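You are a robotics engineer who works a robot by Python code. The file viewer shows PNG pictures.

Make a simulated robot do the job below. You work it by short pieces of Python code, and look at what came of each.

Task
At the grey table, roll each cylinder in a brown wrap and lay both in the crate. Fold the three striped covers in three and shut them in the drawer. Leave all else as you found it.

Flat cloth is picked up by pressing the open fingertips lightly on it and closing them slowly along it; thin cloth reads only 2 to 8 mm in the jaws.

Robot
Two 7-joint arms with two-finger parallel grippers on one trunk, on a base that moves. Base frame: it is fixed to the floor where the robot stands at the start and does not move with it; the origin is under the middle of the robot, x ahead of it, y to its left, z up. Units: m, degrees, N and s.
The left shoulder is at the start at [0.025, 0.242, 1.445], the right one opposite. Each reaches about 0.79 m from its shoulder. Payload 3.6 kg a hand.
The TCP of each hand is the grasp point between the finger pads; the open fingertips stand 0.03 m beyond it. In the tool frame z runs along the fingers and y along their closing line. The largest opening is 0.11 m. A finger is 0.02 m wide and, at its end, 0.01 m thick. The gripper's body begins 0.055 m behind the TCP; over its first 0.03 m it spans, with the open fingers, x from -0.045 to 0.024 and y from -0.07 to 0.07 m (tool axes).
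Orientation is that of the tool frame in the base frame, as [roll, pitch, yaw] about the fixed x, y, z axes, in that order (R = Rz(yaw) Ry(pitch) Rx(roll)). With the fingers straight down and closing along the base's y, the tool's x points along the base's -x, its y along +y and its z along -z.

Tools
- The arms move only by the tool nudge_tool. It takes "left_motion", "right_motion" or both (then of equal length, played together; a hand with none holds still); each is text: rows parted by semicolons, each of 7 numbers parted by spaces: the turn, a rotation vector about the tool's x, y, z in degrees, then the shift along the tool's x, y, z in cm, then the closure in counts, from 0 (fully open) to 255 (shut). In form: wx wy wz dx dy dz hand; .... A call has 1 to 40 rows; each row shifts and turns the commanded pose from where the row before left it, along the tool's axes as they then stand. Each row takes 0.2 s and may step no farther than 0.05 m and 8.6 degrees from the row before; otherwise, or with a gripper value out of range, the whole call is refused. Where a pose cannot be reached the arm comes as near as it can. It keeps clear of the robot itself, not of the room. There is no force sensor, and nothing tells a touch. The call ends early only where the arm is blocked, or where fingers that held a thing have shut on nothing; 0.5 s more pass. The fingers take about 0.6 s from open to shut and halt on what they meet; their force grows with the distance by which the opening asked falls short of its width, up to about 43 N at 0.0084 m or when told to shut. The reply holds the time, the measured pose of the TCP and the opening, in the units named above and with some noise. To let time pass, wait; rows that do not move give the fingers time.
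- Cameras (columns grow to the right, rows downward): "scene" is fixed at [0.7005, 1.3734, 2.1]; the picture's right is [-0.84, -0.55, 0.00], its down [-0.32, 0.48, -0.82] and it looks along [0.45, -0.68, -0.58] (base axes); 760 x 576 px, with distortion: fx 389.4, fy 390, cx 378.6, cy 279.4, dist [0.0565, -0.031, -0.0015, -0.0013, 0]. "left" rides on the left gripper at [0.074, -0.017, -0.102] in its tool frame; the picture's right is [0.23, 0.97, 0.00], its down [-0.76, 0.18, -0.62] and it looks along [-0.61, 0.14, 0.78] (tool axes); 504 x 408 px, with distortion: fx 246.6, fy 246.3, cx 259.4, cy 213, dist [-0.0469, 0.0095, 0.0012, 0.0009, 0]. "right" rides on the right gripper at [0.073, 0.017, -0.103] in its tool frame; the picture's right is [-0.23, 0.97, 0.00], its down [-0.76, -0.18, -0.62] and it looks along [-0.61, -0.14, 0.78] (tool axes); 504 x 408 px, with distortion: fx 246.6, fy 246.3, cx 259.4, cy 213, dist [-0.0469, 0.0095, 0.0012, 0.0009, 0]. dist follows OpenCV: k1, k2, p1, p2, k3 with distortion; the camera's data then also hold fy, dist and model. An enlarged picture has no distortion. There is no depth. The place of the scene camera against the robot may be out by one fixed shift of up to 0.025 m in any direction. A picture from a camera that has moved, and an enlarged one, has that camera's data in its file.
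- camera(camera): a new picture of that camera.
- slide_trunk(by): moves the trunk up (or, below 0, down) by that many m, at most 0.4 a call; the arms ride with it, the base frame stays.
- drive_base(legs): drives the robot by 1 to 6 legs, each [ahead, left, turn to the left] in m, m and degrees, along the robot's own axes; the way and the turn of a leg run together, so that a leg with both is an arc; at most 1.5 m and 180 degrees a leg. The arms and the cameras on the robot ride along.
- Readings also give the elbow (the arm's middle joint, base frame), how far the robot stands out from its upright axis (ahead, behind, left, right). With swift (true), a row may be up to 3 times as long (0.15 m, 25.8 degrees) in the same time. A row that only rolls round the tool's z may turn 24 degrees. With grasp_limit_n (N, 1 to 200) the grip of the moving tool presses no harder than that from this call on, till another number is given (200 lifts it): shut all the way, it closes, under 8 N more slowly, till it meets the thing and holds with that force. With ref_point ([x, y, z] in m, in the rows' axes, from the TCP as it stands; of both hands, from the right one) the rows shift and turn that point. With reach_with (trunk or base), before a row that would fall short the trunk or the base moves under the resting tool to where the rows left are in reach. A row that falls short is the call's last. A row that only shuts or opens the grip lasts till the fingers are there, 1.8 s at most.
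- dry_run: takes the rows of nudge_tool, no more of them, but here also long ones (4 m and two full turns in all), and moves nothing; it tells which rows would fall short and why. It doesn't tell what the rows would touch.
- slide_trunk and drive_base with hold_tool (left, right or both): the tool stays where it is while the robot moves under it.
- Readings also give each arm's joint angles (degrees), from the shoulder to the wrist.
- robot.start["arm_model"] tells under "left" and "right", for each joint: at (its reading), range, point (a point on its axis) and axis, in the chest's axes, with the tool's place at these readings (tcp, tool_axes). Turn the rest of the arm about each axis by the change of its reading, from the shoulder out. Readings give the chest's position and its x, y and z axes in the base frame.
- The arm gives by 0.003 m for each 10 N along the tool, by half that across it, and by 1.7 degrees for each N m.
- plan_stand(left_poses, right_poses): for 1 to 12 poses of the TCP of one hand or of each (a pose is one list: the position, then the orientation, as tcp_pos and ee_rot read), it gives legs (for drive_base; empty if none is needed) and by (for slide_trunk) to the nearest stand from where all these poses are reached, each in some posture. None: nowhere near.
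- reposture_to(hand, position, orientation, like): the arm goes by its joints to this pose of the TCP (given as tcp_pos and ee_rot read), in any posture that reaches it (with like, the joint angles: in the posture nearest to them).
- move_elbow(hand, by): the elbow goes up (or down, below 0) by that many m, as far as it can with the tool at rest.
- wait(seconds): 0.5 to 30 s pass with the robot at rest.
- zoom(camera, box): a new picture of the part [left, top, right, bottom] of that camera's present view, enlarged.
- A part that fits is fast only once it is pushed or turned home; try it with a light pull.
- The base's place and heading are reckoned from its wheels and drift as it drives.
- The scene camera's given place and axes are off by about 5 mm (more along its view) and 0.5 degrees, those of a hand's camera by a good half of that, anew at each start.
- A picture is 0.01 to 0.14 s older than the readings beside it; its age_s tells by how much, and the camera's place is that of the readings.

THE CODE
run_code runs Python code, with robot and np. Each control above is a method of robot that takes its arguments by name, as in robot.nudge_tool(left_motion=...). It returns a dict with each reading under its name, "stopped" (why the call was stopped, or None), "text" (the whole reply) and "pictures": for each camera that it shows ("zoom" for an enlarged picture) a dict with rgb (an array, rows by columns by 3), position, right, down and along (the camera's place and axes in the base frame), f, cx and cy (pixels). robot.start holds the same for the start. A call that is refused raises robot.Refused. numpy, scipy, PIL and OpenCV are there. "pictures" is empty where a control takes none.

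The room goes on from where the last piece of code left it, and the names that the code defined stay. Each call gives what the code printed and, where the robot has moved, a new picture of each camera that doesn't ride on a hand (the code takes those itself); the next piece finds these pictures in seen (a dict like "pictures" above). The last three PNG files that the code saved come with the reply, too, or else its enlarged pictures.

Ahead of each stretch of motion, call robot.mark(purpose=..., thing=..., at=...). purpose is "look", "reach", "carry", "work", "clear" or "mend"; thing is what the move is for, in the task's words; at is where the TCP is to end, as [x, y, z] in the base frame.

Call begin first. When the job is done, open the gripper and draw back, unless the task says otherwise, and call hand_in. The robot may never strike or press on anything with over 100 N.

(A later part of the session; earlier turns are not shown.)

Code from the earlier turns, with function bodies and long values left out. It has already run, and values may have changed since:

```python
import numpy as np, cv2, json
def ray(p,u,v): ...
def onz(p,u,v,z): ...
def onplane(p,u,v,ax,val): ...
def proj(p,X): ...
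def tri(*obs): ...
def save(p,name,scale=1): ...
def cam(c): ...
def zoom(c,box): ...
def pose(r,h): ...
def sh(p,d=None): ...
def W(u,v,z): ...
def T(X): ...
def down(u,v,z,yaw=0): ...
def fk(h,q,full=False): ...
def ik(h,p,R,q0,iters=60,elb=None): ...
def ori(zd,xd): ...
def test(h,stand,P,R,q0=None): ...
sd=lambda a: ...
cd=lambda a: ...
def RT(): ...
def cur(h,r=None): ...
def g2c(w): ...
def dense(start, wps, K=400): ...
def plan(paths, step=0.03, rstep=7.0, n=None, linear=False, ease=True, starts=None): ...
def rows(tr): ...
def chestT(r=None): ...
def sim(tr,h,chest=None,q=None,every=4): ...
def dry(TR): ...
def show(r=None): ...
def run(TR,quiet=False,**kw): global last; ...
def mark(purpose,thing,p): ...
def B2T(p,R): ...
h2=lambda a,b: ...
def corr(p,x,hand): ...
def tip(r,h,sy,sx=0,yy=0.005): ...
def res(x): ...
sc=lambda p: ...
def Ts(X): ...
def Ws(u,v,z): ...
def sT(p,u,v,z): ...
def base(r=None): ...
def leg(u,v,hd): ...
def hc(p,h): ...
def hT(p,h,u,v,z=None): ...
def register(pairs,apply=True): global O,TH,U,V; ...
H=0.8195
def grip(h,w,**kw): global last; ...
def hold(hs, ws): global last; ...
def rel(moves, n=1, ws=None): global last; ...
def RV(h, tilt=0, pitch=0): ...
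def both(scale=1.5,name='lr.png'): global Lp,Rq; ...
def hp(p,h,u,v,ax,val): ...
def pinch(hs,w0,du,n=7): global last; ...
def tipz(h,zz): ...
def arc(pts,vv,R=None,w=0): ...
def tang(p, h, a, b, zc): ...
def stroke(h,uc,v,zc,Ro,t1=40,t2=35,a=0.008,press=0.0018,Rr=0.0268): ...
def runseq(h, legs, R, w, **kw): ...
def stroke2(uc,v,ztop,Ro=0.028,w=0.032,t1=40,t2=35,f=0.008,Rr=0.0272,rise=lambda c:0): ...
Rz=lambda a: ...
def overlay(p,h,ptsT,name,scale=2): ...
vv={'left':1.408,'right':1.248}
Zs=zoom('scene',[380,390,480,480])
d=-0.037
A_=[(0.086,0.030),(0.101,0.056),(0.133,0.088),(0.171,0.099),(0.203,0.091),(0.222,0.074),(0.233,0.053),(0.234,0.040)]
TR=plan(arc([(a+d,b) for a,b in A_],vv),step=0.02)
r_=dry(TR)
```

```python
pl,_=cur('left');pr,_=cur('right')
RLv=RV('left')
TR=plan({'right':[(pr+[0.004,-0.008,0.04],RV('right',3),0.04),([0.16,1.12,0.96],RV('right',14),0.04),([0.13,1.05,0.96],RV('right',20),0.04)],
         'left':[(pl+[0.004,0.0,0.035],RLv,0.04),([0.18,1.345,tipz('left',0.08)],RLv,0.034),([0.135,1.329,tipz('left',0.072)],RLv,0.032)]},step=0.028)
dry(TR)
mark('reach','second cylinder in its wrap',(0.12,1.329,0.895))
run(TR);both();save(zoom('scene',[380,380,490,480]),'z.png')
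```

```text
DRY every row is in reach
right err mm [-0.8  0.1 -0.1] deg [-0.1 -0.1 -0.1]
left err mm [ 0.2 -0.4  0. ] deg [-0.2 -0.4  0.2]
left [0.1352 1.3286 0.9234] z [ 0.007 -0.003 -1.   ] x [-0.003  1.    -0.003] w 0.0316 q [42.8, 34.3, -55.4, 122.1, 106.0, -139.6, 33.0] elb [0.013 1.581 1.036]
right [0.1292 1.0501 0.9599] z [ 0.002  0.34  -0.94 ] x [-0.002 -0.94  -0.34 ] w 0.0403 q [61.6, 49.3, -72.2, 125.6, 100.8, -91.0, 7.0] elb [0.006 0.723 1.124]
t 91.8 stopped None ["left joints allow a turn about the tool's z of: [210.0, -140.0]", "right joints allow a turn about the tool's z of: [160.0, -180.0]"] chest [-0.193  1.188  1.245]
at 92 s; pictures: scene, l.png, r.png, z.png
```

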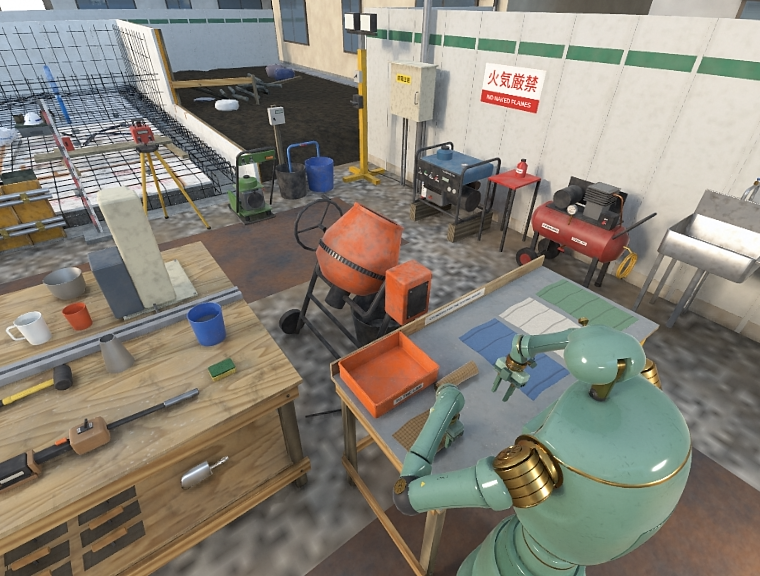

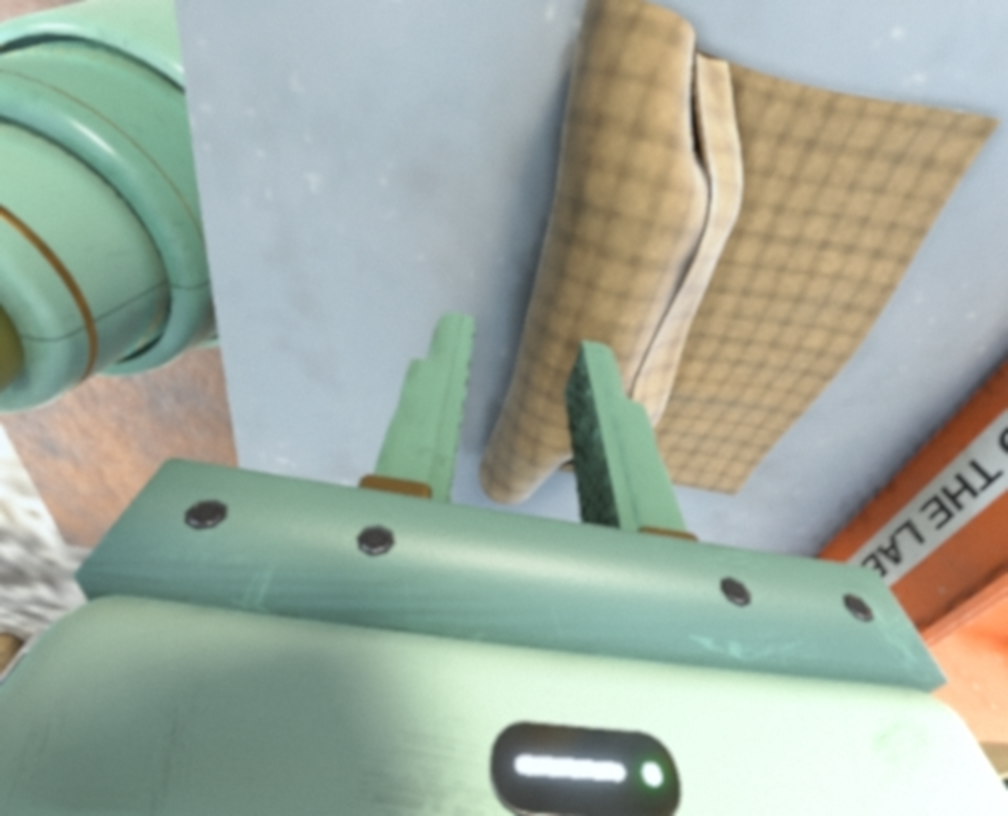

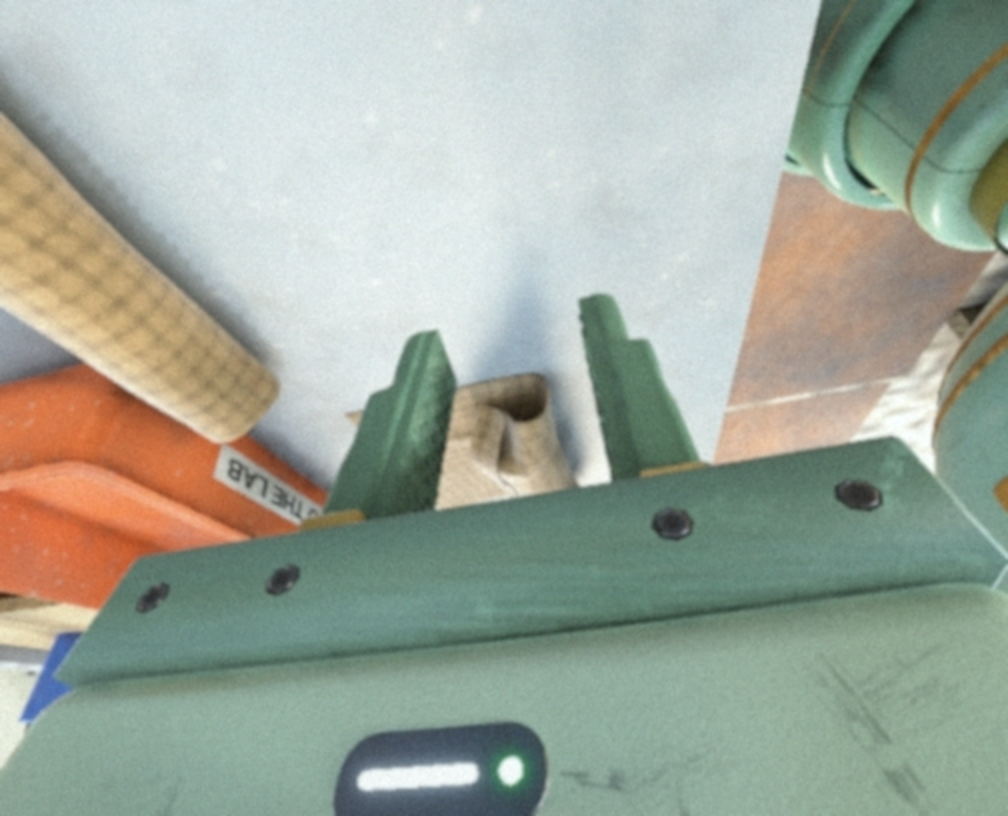

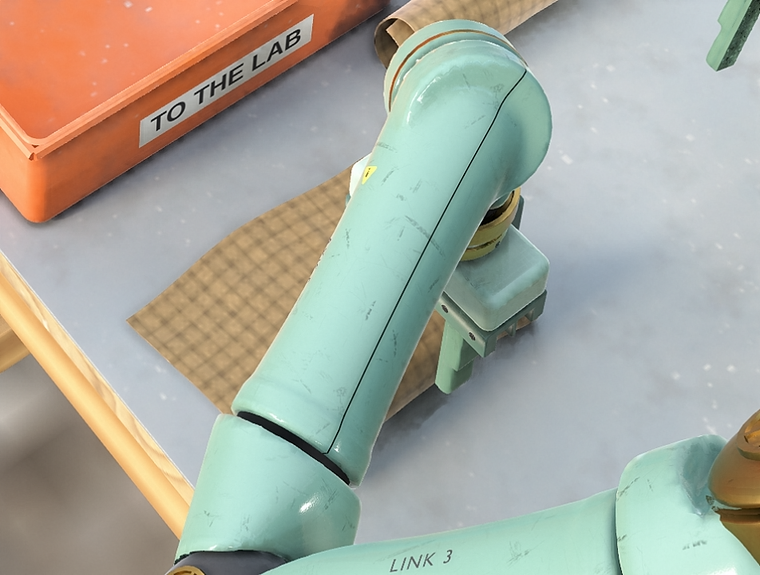

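```python
t_=tang(Lp,'l',(543,245),(686,268),H+0.027);print(t_)
uc=t_[0]+0.004
zt=0.897+0.0028
P,ce=stroke2(uc,1.329,zt,rise=lambda c:np.interp(c,[uc+0.025,uc+0.045],[0,0.002]),t2=20);print(np.array(P)[[0,-1]],ce)
TR=runseq('left',[([(P[0]+[-0.006,0,0.008],RLv,0.032),(P[0],RLv,0.032)],0.018,False),(P[1:],0.008,False)],RLv,0.032)
r_=dry(TR)
if 0.158<uc<0.175 and 'every row' in r_['text']:
    mark('work','second cylinder in its wrap',P[-1])
    run(TR);both();save(zoom('scene',[380,370,480,460]),'z.png')
```

```text
(np.float64(0.1593802943089077), np.float64(0.02520386335183187), [np.float64(1.3524633863241238), np.float64(1.3566912879849362)])
[[0.1214 1.329  0.8932]
 [0.2745 1.329  0.9001]] 0.24095262719417057
DRY every row is in reach
left err mm [-0.4 -0.4  1. ] deg [ 0.4  0.7 -0.4]
left [0.2742 1.3286 0.9011] z [-0.012  0.007 -1.   ] x [0.007 1.    0.007] w 0.0316 q [49.1, 19.3, -45.3, 85.7, 92.8, -134.1, 2.7] elb [0.056 1.507 1.038]
right [0.1296 1.0499 0.9601] z [ 0.002  0.34  -0.94 ] x [-0.002 -0.94  -0.34 ] w 0.0403 q [61.7, 49.2, -72.2, 125.5, 100.9, -91.1, 7.0] elb [0.006 0.723 1.124]
t 96.8 stopped None ["left joints allow a turn about the tool's z of: [170.0, -170.0]"] chest [-0.193  1.188  1.245]
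at 97 s; pictures: scene, l.png, r.png, z.png
```

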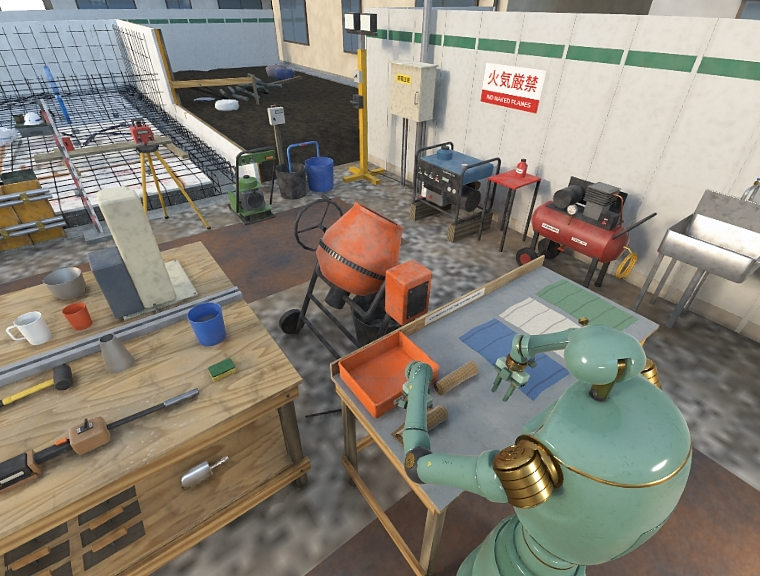

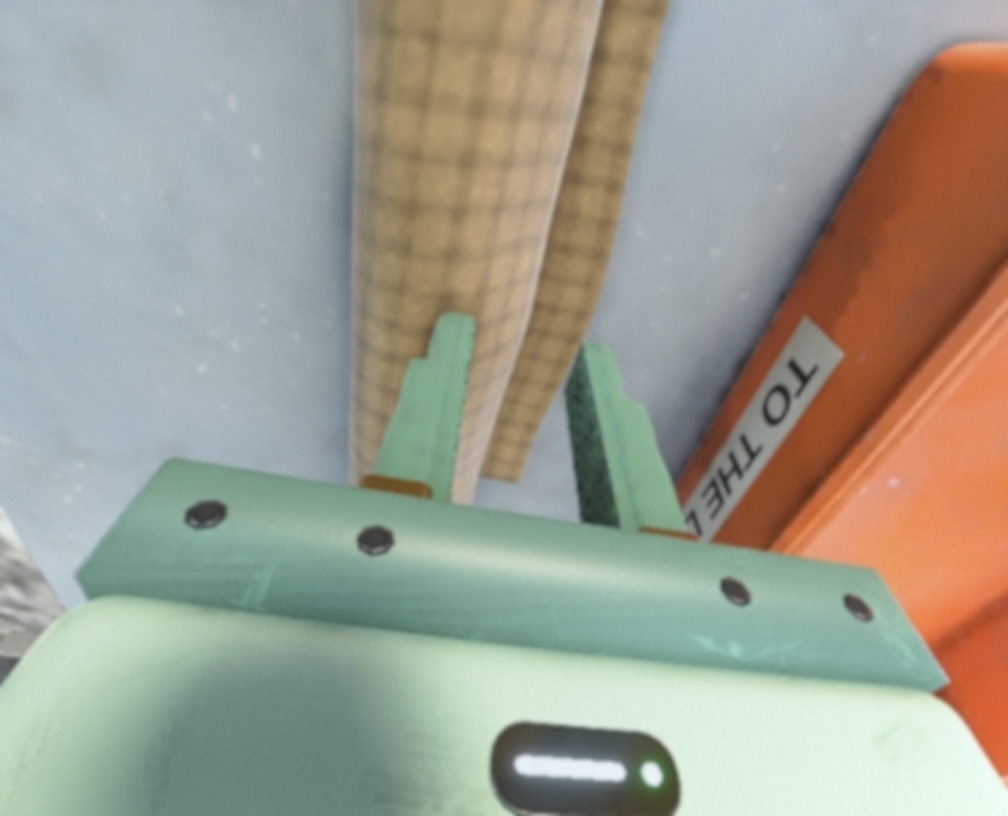

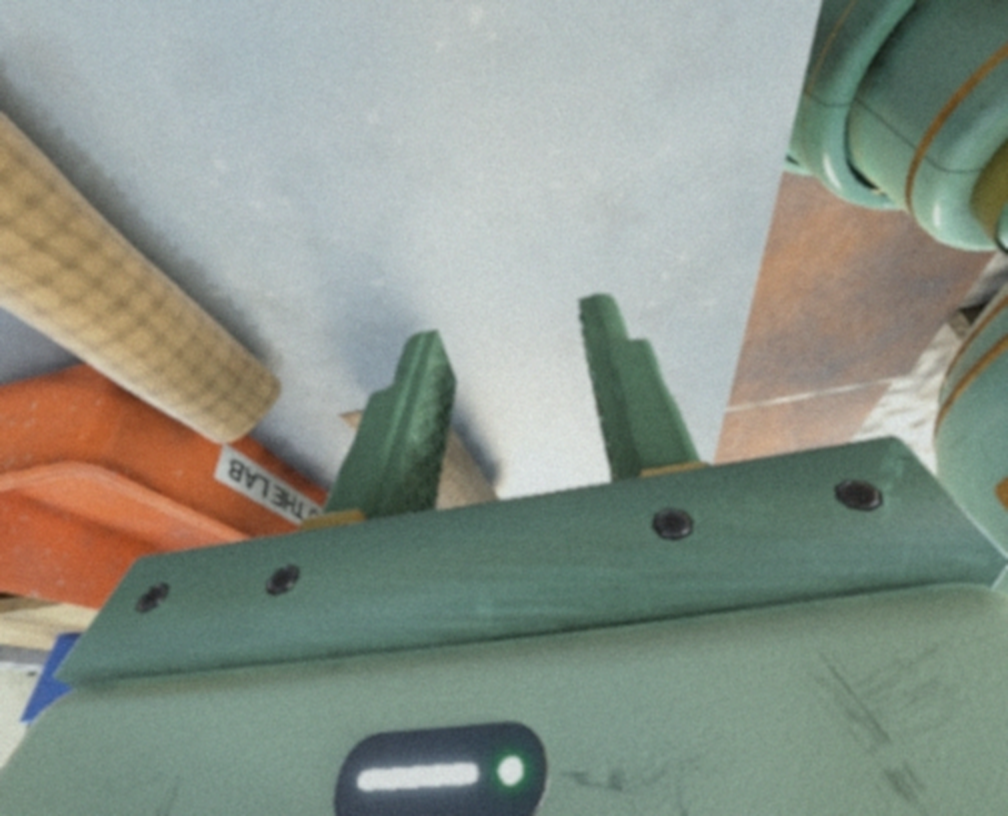

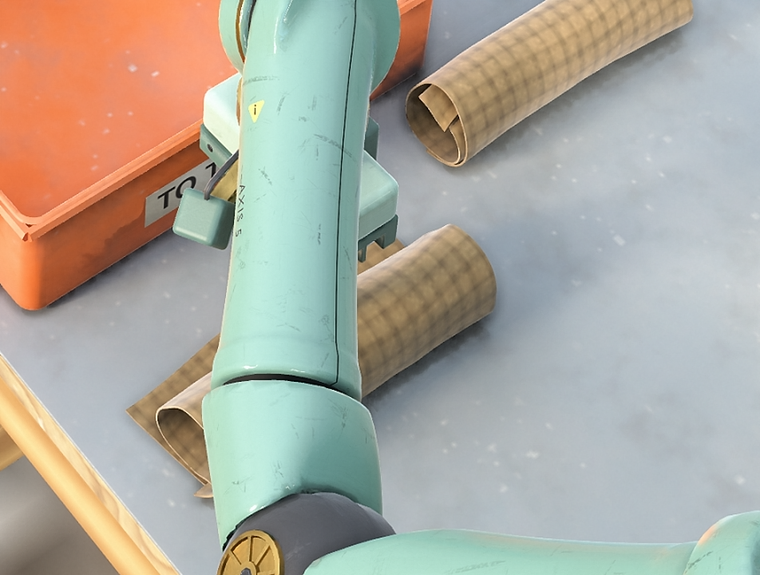

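```python
t_=tang(Lp,'l',(353,200),(545,225),H+0.029);print(t_)
c0=t_[0]+0.004
th0=np.degrees(np.arcsin((0.2745-0.024-c0)/0.029));print(th0)
pts_=[]
if th0<0: 
    c0=c0+0.029*sd(-th0);pts_.append(([c0+0.024,1.329,0.8995],RLv,0.032));th0=0
for th in(18,33,48):
    c=c0+0.028*np.radians(th-th0);pts_.append(([c+0.029*sd(th)+0.024,1.329,0.8995-0.029*(1-cd(th))],RLv,0.032))
print([np.round(p[0],4) for p in pts_],c)
st={'left':(P[-1],RLv,0.032)}
TR=plan({'left':pts_},step=0.008,starts=st,ease=False)
r_=dry(TR)
if pts_[-1][0][0]<0.338 and 'every row' in r_['text']:
    mark('work','second cylinder in its wrap',pts_[-1][0])
    run(TR);both();save(zoom('scene',[380,370,480,460]),'z.png')
```

```text
(np.float64(0.24097675217231854), np.float64(0.027680847286580743), [np.float64(1.3606507026128833), np.float64(1.3660861128571897)])
10.979444980983114
[array([0.2814, 1.329 , 0.8981]), array([0.2955, 1.329 , 0.8948]), array([0.3086, 1.329 , 0.8899])] 0.26306840830025013
DRY every row is in reach
left err mm [-0.5 -1.3 -0.3] deg [ 0.5  0.2 -0.4]
left [0.3081 1.3277 0.8896] z [-0.003  0.009 -1.   ] x [0.007 1.    0.009] w 0.0316 q [51.9, 15.2, -44.1, 74.4, 85.1, -127.3, -7.8] elb [0.069 1.486 1.045]
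right [0.1297 1.0499 0.9602] z [ 0.002  0.34  -0.94 ] x [-0.002 -0.94  -0.34 ] w 0.0403 q [61.7, 49.2, -72.2, 125.5, 100.9, -91.1, 7.0] elb [0.006 0.723 1.124]
t 98.2 stopped None ["left joints allow a turn about the tool's z of: [160.0, -210.0]"] chest [-0.193  1.188  1.244]
at 98 s; pictures: scene, l.png, r.png, z.png
```

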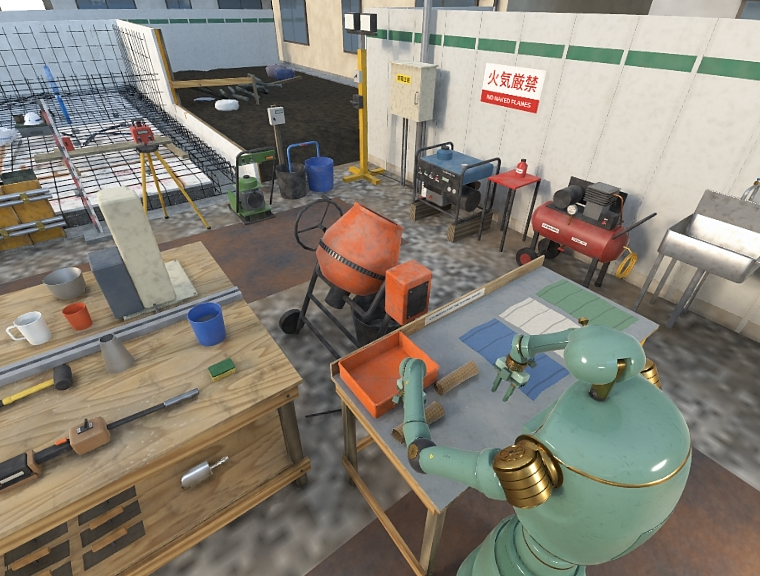

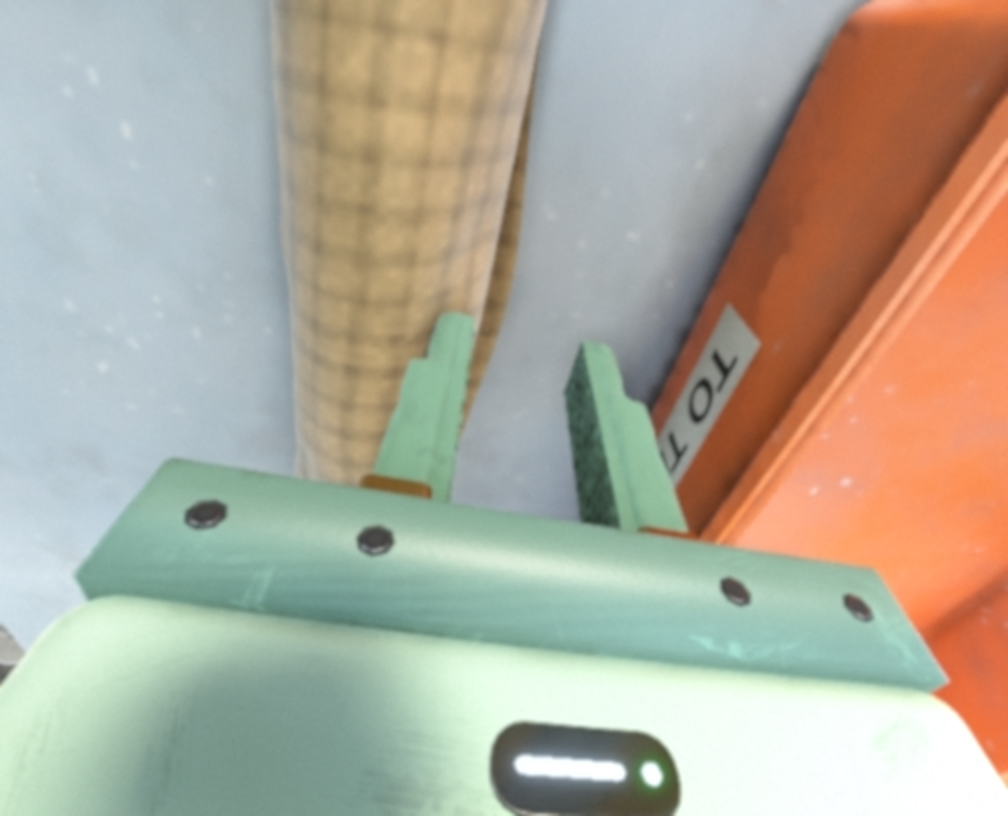

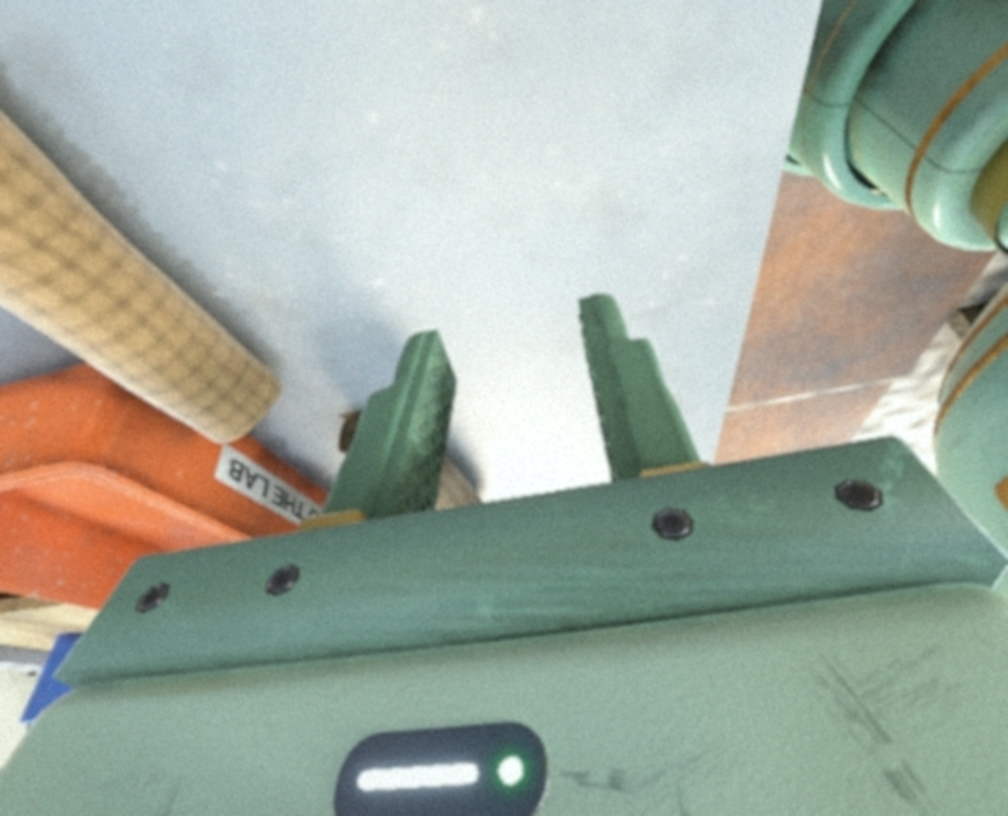

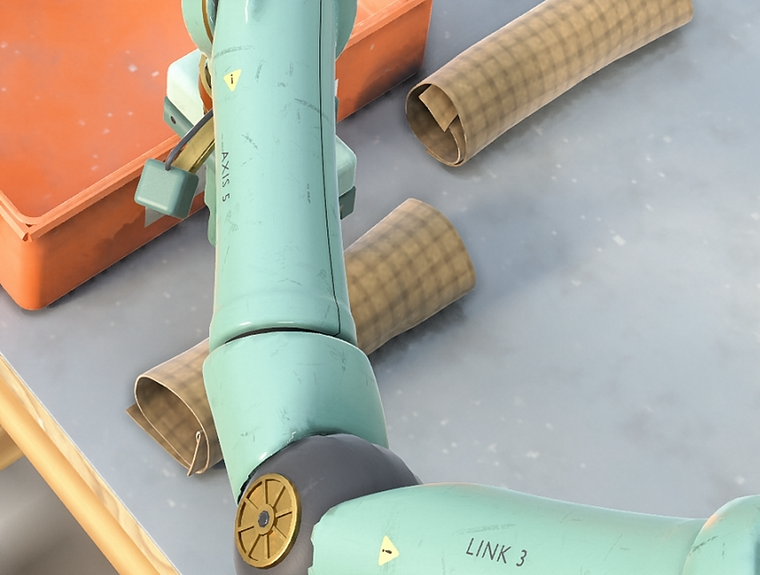

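```python
t_=tang(Lp,'l',(283,200),(497,225),H+0.029);print(t_)
c0=t_[0]+0.004
zt=0.9005;Ro=0.029
pl,_=cur('left')
P=[]
for th in(-33,-22,-11,0):
    c=c0+0.028*np.radians(th+33);P.append(np.array([c+Ro*sd(th)+0.016,1.329,zt-Ro*(1-cd(th))]))
c1=c+0.008
for th in(0,10,20):
    c=c1+0.028*np.radians(th);P.append(np.array([c+Ro*sd(th)+0.024,1.329,zt-Ro*(1-cd(th))]))
print(np.array(P),c)
TR=runseq('left',[([pl+[0,0,0.014],[c0+0.022,1.329,0.914],[c0,1.329,0.908],P[0]],0.016,False),(P[1:],0.008,False)],RLv,0.032)
run(TR);both();save(zoom('scene',[380,370,480,460]),'z.png')
```

```text
(np.float64(0.2608275241694744), np.float64(0.027910103635825707), [np.float64(1.359698796684099), np.float64(1.3655330251066131)])
[[0.265  1.329  0.8958]
 [0.2753 1.329  0.8984]
 [0.286  1.329  0.9   ]
 [0.297  1.329  0.9005]
 [0.313  1.329  0.9005]
 [0.3229 1.329  0.9001]
 [0.3326 1.329  0.8988]] 0.29872821026907026
left err mm [ 0.2  0.7 -0.2] deg [-0.3  0.2 -0. ]
left [0.3329 1.3297 0.8986] z [-0.003 -0.005 -1.   ] x [-0.     1.    -0.005] w 0.0316 q [55.5, 12.9, -42.6, 66.9, 83.5, -125.0, -12.7] elb [0.083 1.473 1.06 ]
right [0.1297 1.0499 0.9602] z [ 0.002  0.34  -0.94 ] x [-0.002 -0.94  -0.34 ] w 0.0403 q [61.8, 49.2, -72.2, 125.5, 100.9, -91.1, 7.0] elb [0.006 0.723 1.124]
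t 101.4 stopped None ["left joints allow a turn about the tool's z of: [160.0, -220.0]"] chest [-0.193  1.188  1.244]
at 102 s; pictures: scene, l.png, r.png, z.png
```

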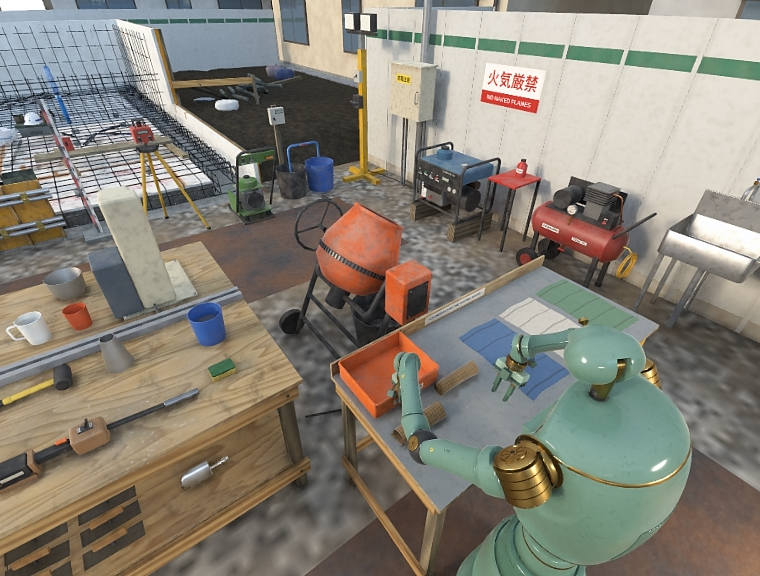

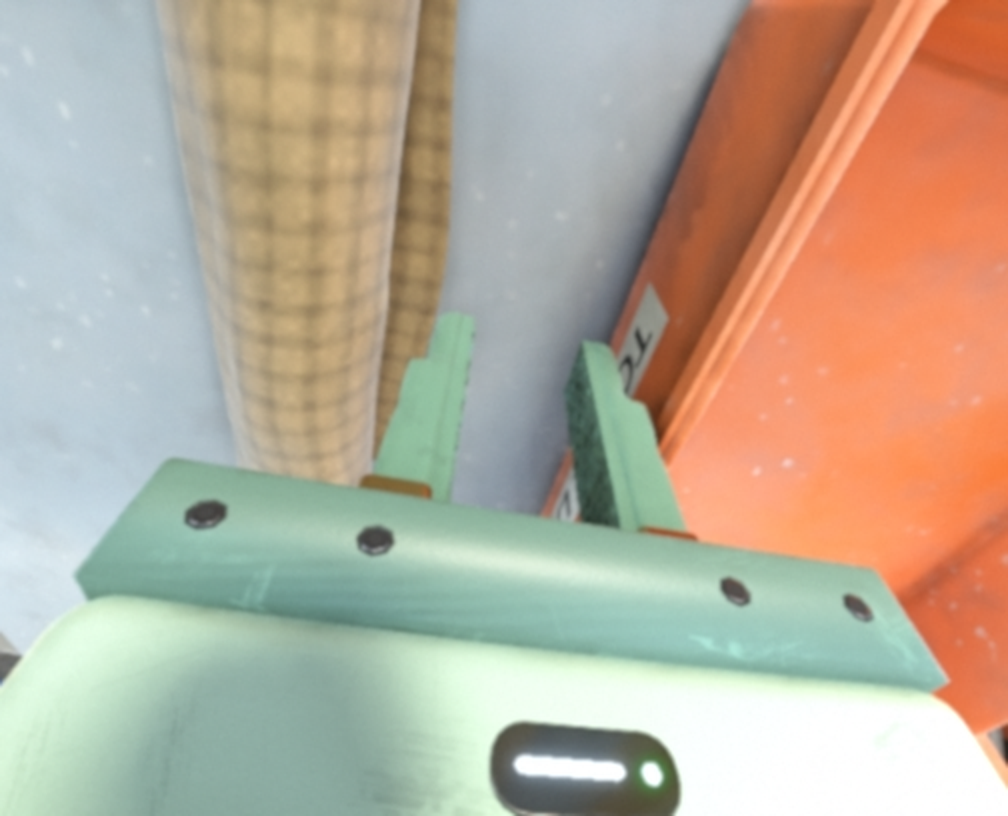

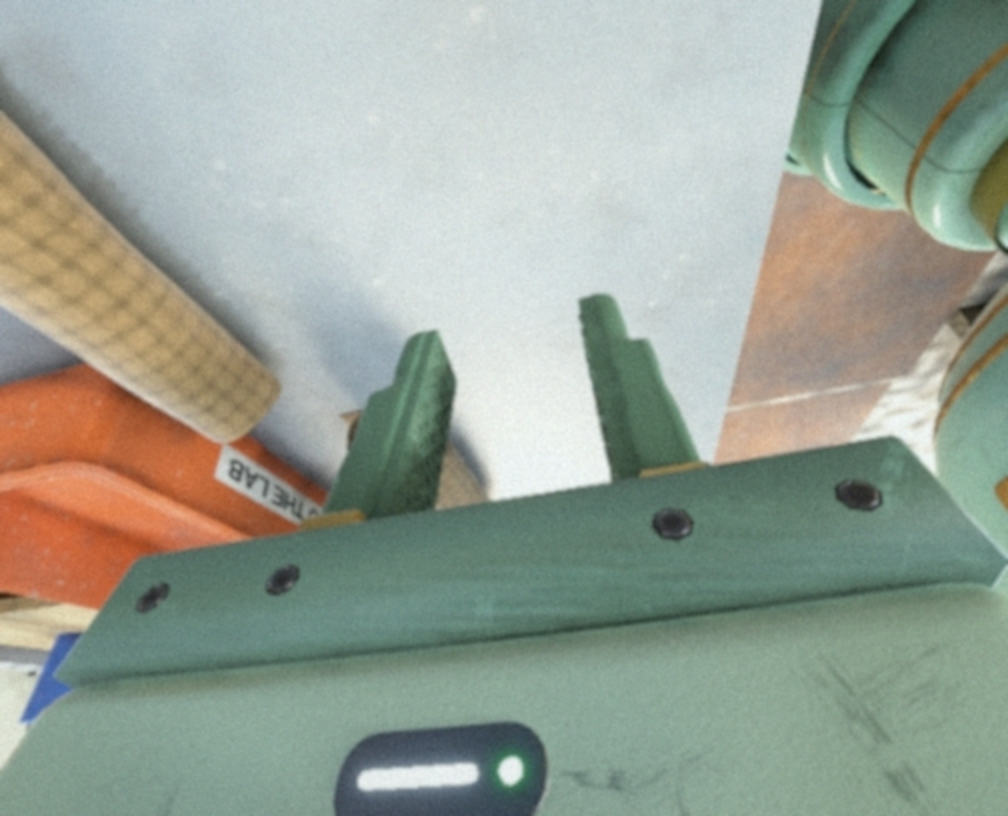

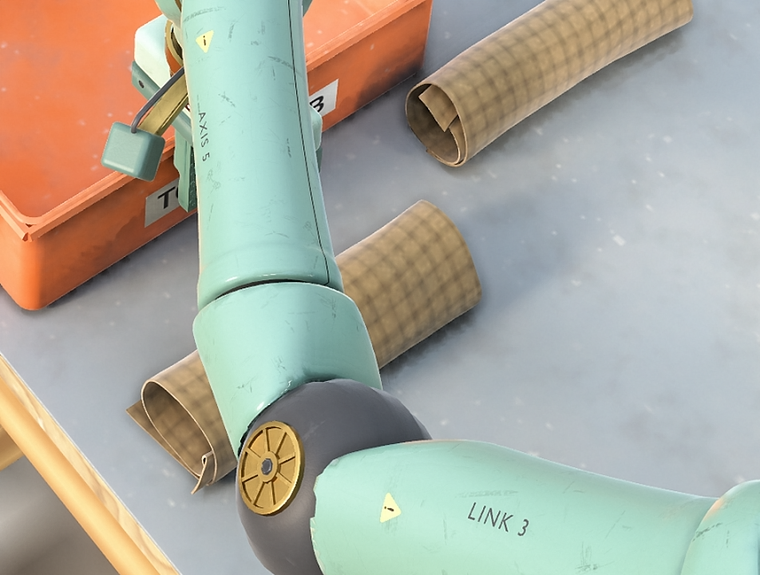

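```python
t_=tang(Lp,'l',(194,200),(397,220),H+0.029);print(t_)
c0=t_[0]+0.004
pl,_=cur('left')
mark('mend','second cylinder in its wrap',(c0-0.047,1.329,0.90))
TR=runseq('left',[([pl+[-0.008,0,0.014],[c0,1.329,0.917],[c0-0.035,1.329,0.914],[c0-0.048,1.329,0.903]],0.02,True)],RLv,0.032)
run(TR);both()
```

```text
(np.float64(0.2572569938200559), np.float64(0.027030514784990103), [np.float64(1.3523208710376893), np.float64(1.3593866558353223)])
left err mm [-0.5 -0.3 -0.5] deg [ 0.1 -0.6  0.2]
left [0.2127 1.3287 0.9025] z [ 0.01   0.002 -1.   ] x [-0.003  1.     0.002] w 0.0316 q [42.6, 25.4, -47.2, 103.1, 97.4, -138.4, 15.7] elb [0.026 1.539 1.022]
right [0.1296 1.05   0.9601] z [ 0.002  0.34  -0.94 ] x [-0.002 -0.94  -0.34 ] w 0.0403 q [61.7, 49.2, -72.2, 125.4, 100.9, -91.1, 7.0] elb [0.006 0.723 1.124]
t 103.8 stopped None ["left joints allow a turn about the tool's z of: [190.0, -160.0]"] chest [-0.193  1.188  1.245]
at 104 s; pictures: scene, l.png, r.png
```

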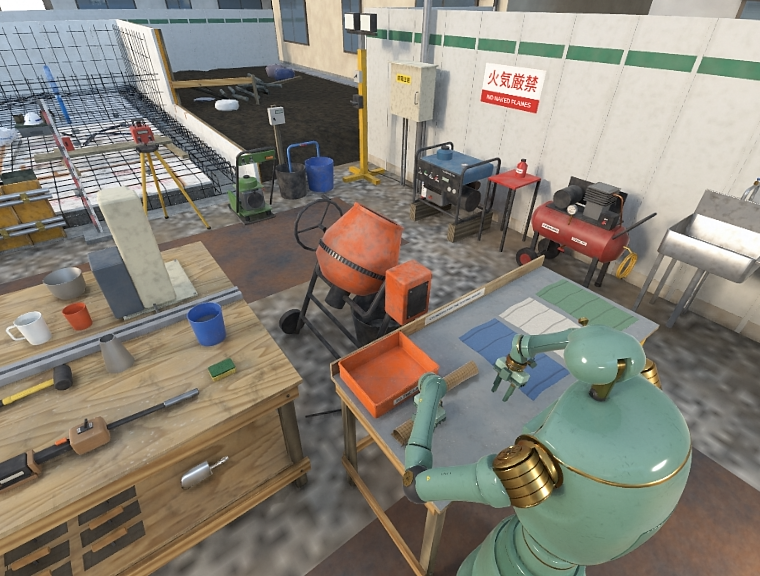

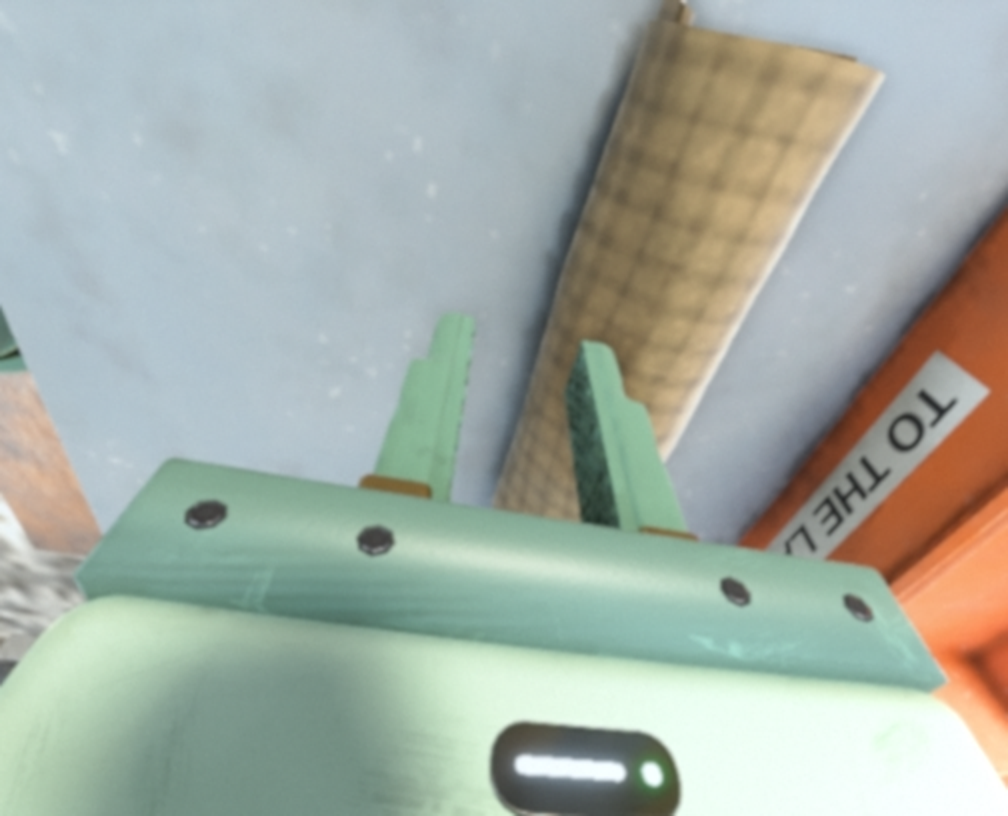

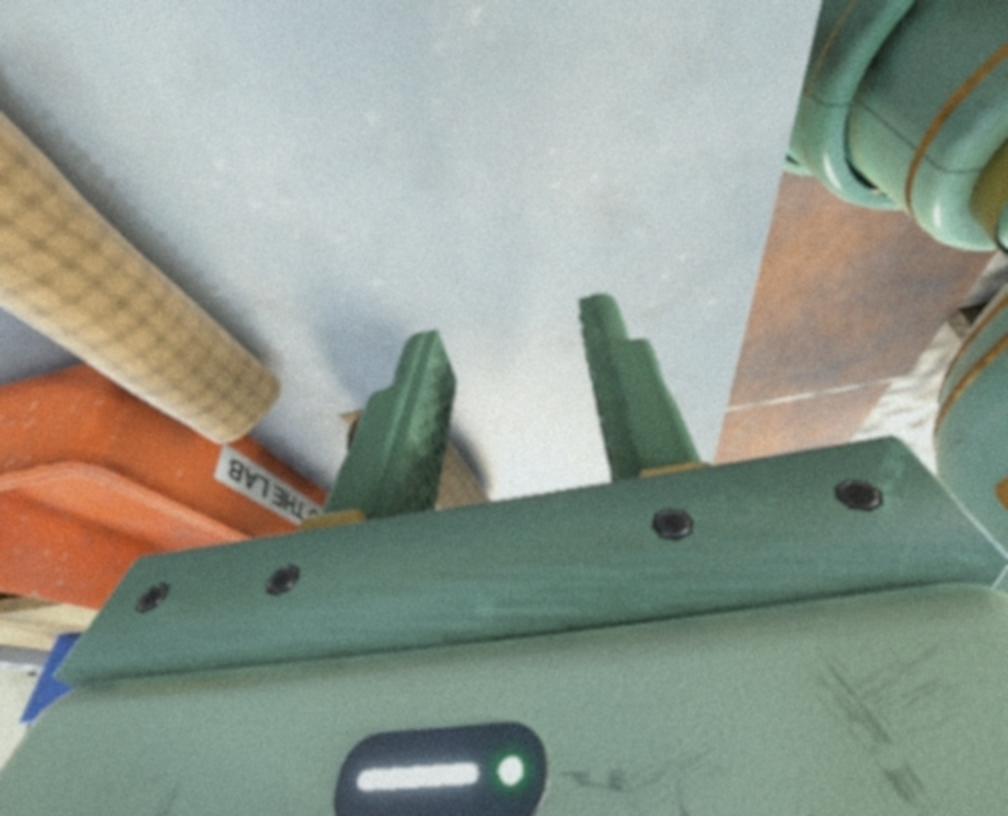

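```python
t_=tang(Lp,'l',(573,240),(765,280),H+0.028);print(t_)
c0=(t_[0]+0.2573)/2+0.003
P,ce=stroke2(c0,1.329,0.8985,t1=35);P=P[:8];print(np.array(P))
TR=runseq('left',[([P[0]],0.012,False),(P[1:],0.008,False)],RLv,0.032)
mark('work','second cylinder in its wrap',P[-1])
run(TR);both();save(zoom('scene',[380,370,480,460]),'z.png')
```

```text
(np.float64(0.24784932535372187), np.float64(0.029599972994467406), [np.float64(1.362991569314389), np.float64(1.3656077042228356)])
[[0.2155 1.329  0.8934]
 [0.226  1.329  0.8962]
 [0.237  1.329  0.8979]
 [0.2482 1.329  0.8985]
 [0.2642 1.329  0.8985]
 [0.2753 1.329  0.8979]
 [0.2863 1.329  0.8962]
 [0.2967 1.329  0.8935]]
left err mm [ 2.5 -0.3  4.1] deg [ 0.  -0.2  0.2]
left [0.2992 1.3287 0.8976] z [ 0.003  0.    -1.   ] x [-0.003  1.     0.   ] w 0.0319 q [50.0, 15.7, -41.9, 78.6, 86.7, -131.3, -4.1] elb [0.063 1.489 1.039]
right [0.1293 1.0499 0.9601] z [ 0.002  0.34  -0.94 ] x [-0.002 -0.94  -0.34 ] w 0.0403 q [61.7, 49.2, -72.2, 125.4, 100.9, -91.1, 7.0] elb [0.006 0.723 1.124]
t 106.7 stopped None ["left joints allow a turn about the tool's z of: [160.0, -200.0]"] chest [-0.193  1.188  1.245]
at 107 s; pictures: scene, l.png, r.png, z.png
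```

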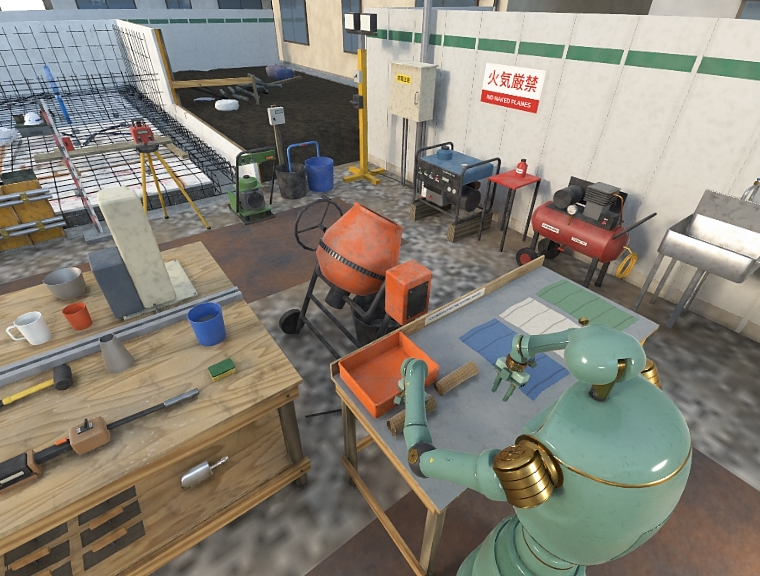

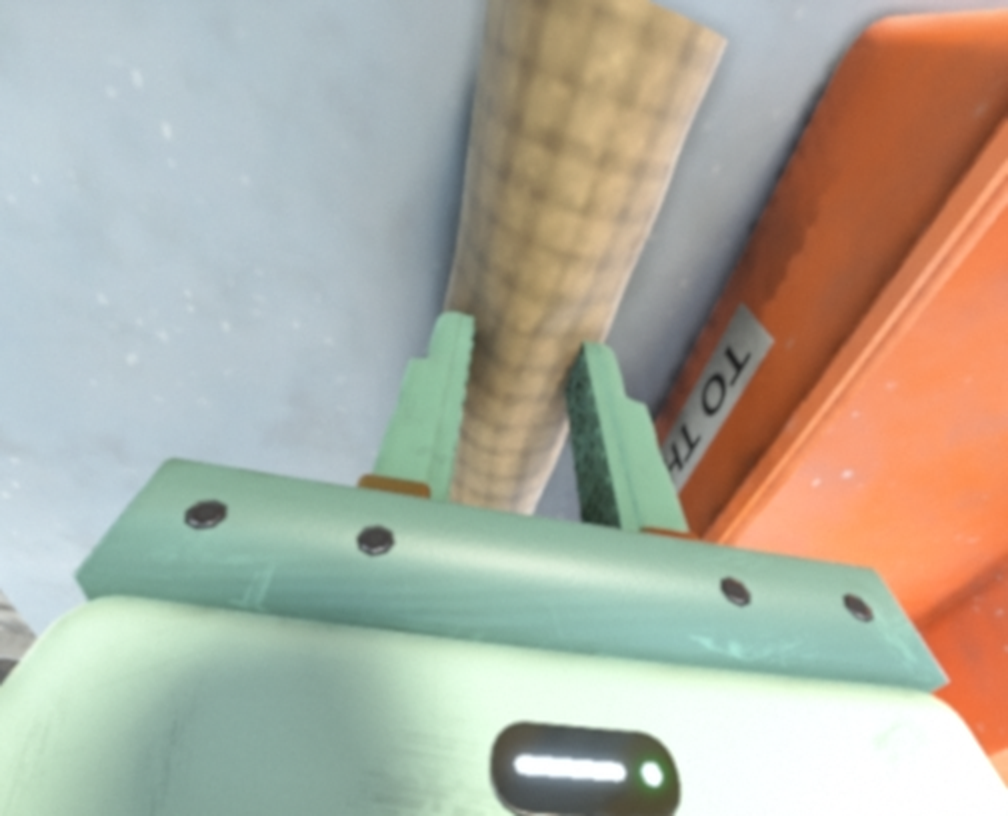

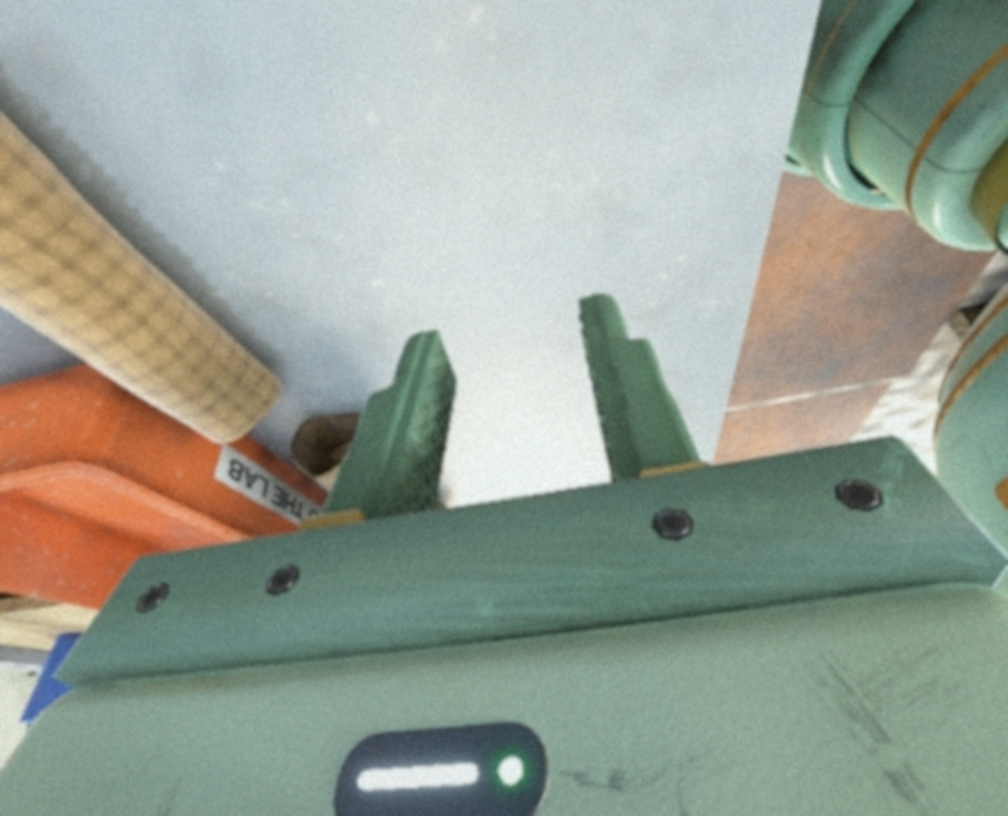

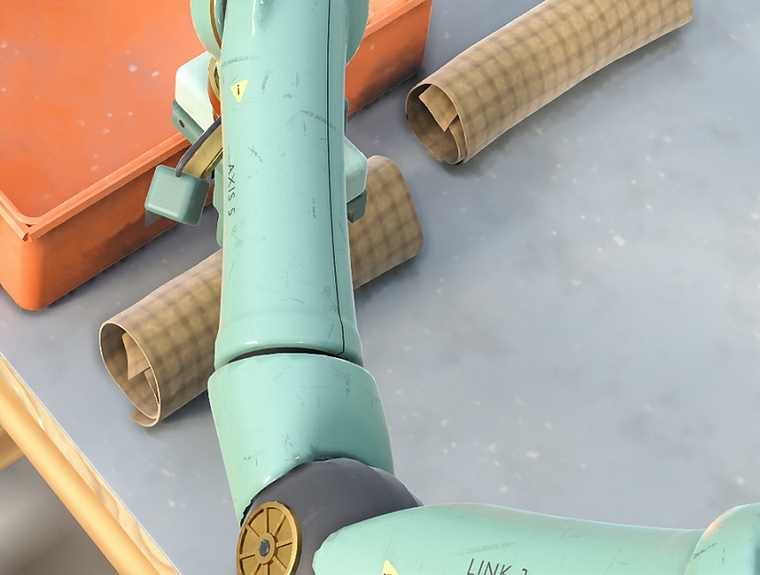

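```python
mark('reach','second wrapped cylinder',(0.299,1.329,0.864))
st={'left':(P[-1],RLv,0.032)}
TR=plan({'left':[([0.299,1.329,0.904],RLv,0.034),([0.299,1.329,0.902],RLv,0.06),([0.299,1.329,0.895],RLv,0.082)]},n=5,starts=st,ease=False)
TR['left']=[TR['left'][0]]+[(np.array([0.299,1.329,z_]),RLv,w_) for z_,w_ in[(0.900,0.032),(0.902,0.05),(0.901,0.07),(0.897,0.084)]]
run(TR);both()
```

```text
left err mm [ 0.5 -0.  -0.8] deg [-0.   0.3  0.2]
left [0.2995 1.329  0.8962] z [-0.005 -0.    -1.   ] x [-0.003  1.     0.   ] w 0.0843 q [50.2, 15.6, -42.0, 78.1, 87.1, -131.3, -4.2] elb [0.063 1.489 1.04 ]
right [0.1297 1.05   0.9603] z [ 0.002  0.34  -0.94 ] x [-0.002 -0.94  -0.34 ] w 0.0403 q [61.8, 49.2, -72.2, 125.5, 100.9, -91.1, 7.0] elb [0.006 0.723 1.124]
t 108.3 stopped None ["left joints allow a turn about the tool's z of: [160.0, -200.0]"] chest [-0.193  1.188  1.244]
at 108 s; pictures: scene, l.png, r.png
```

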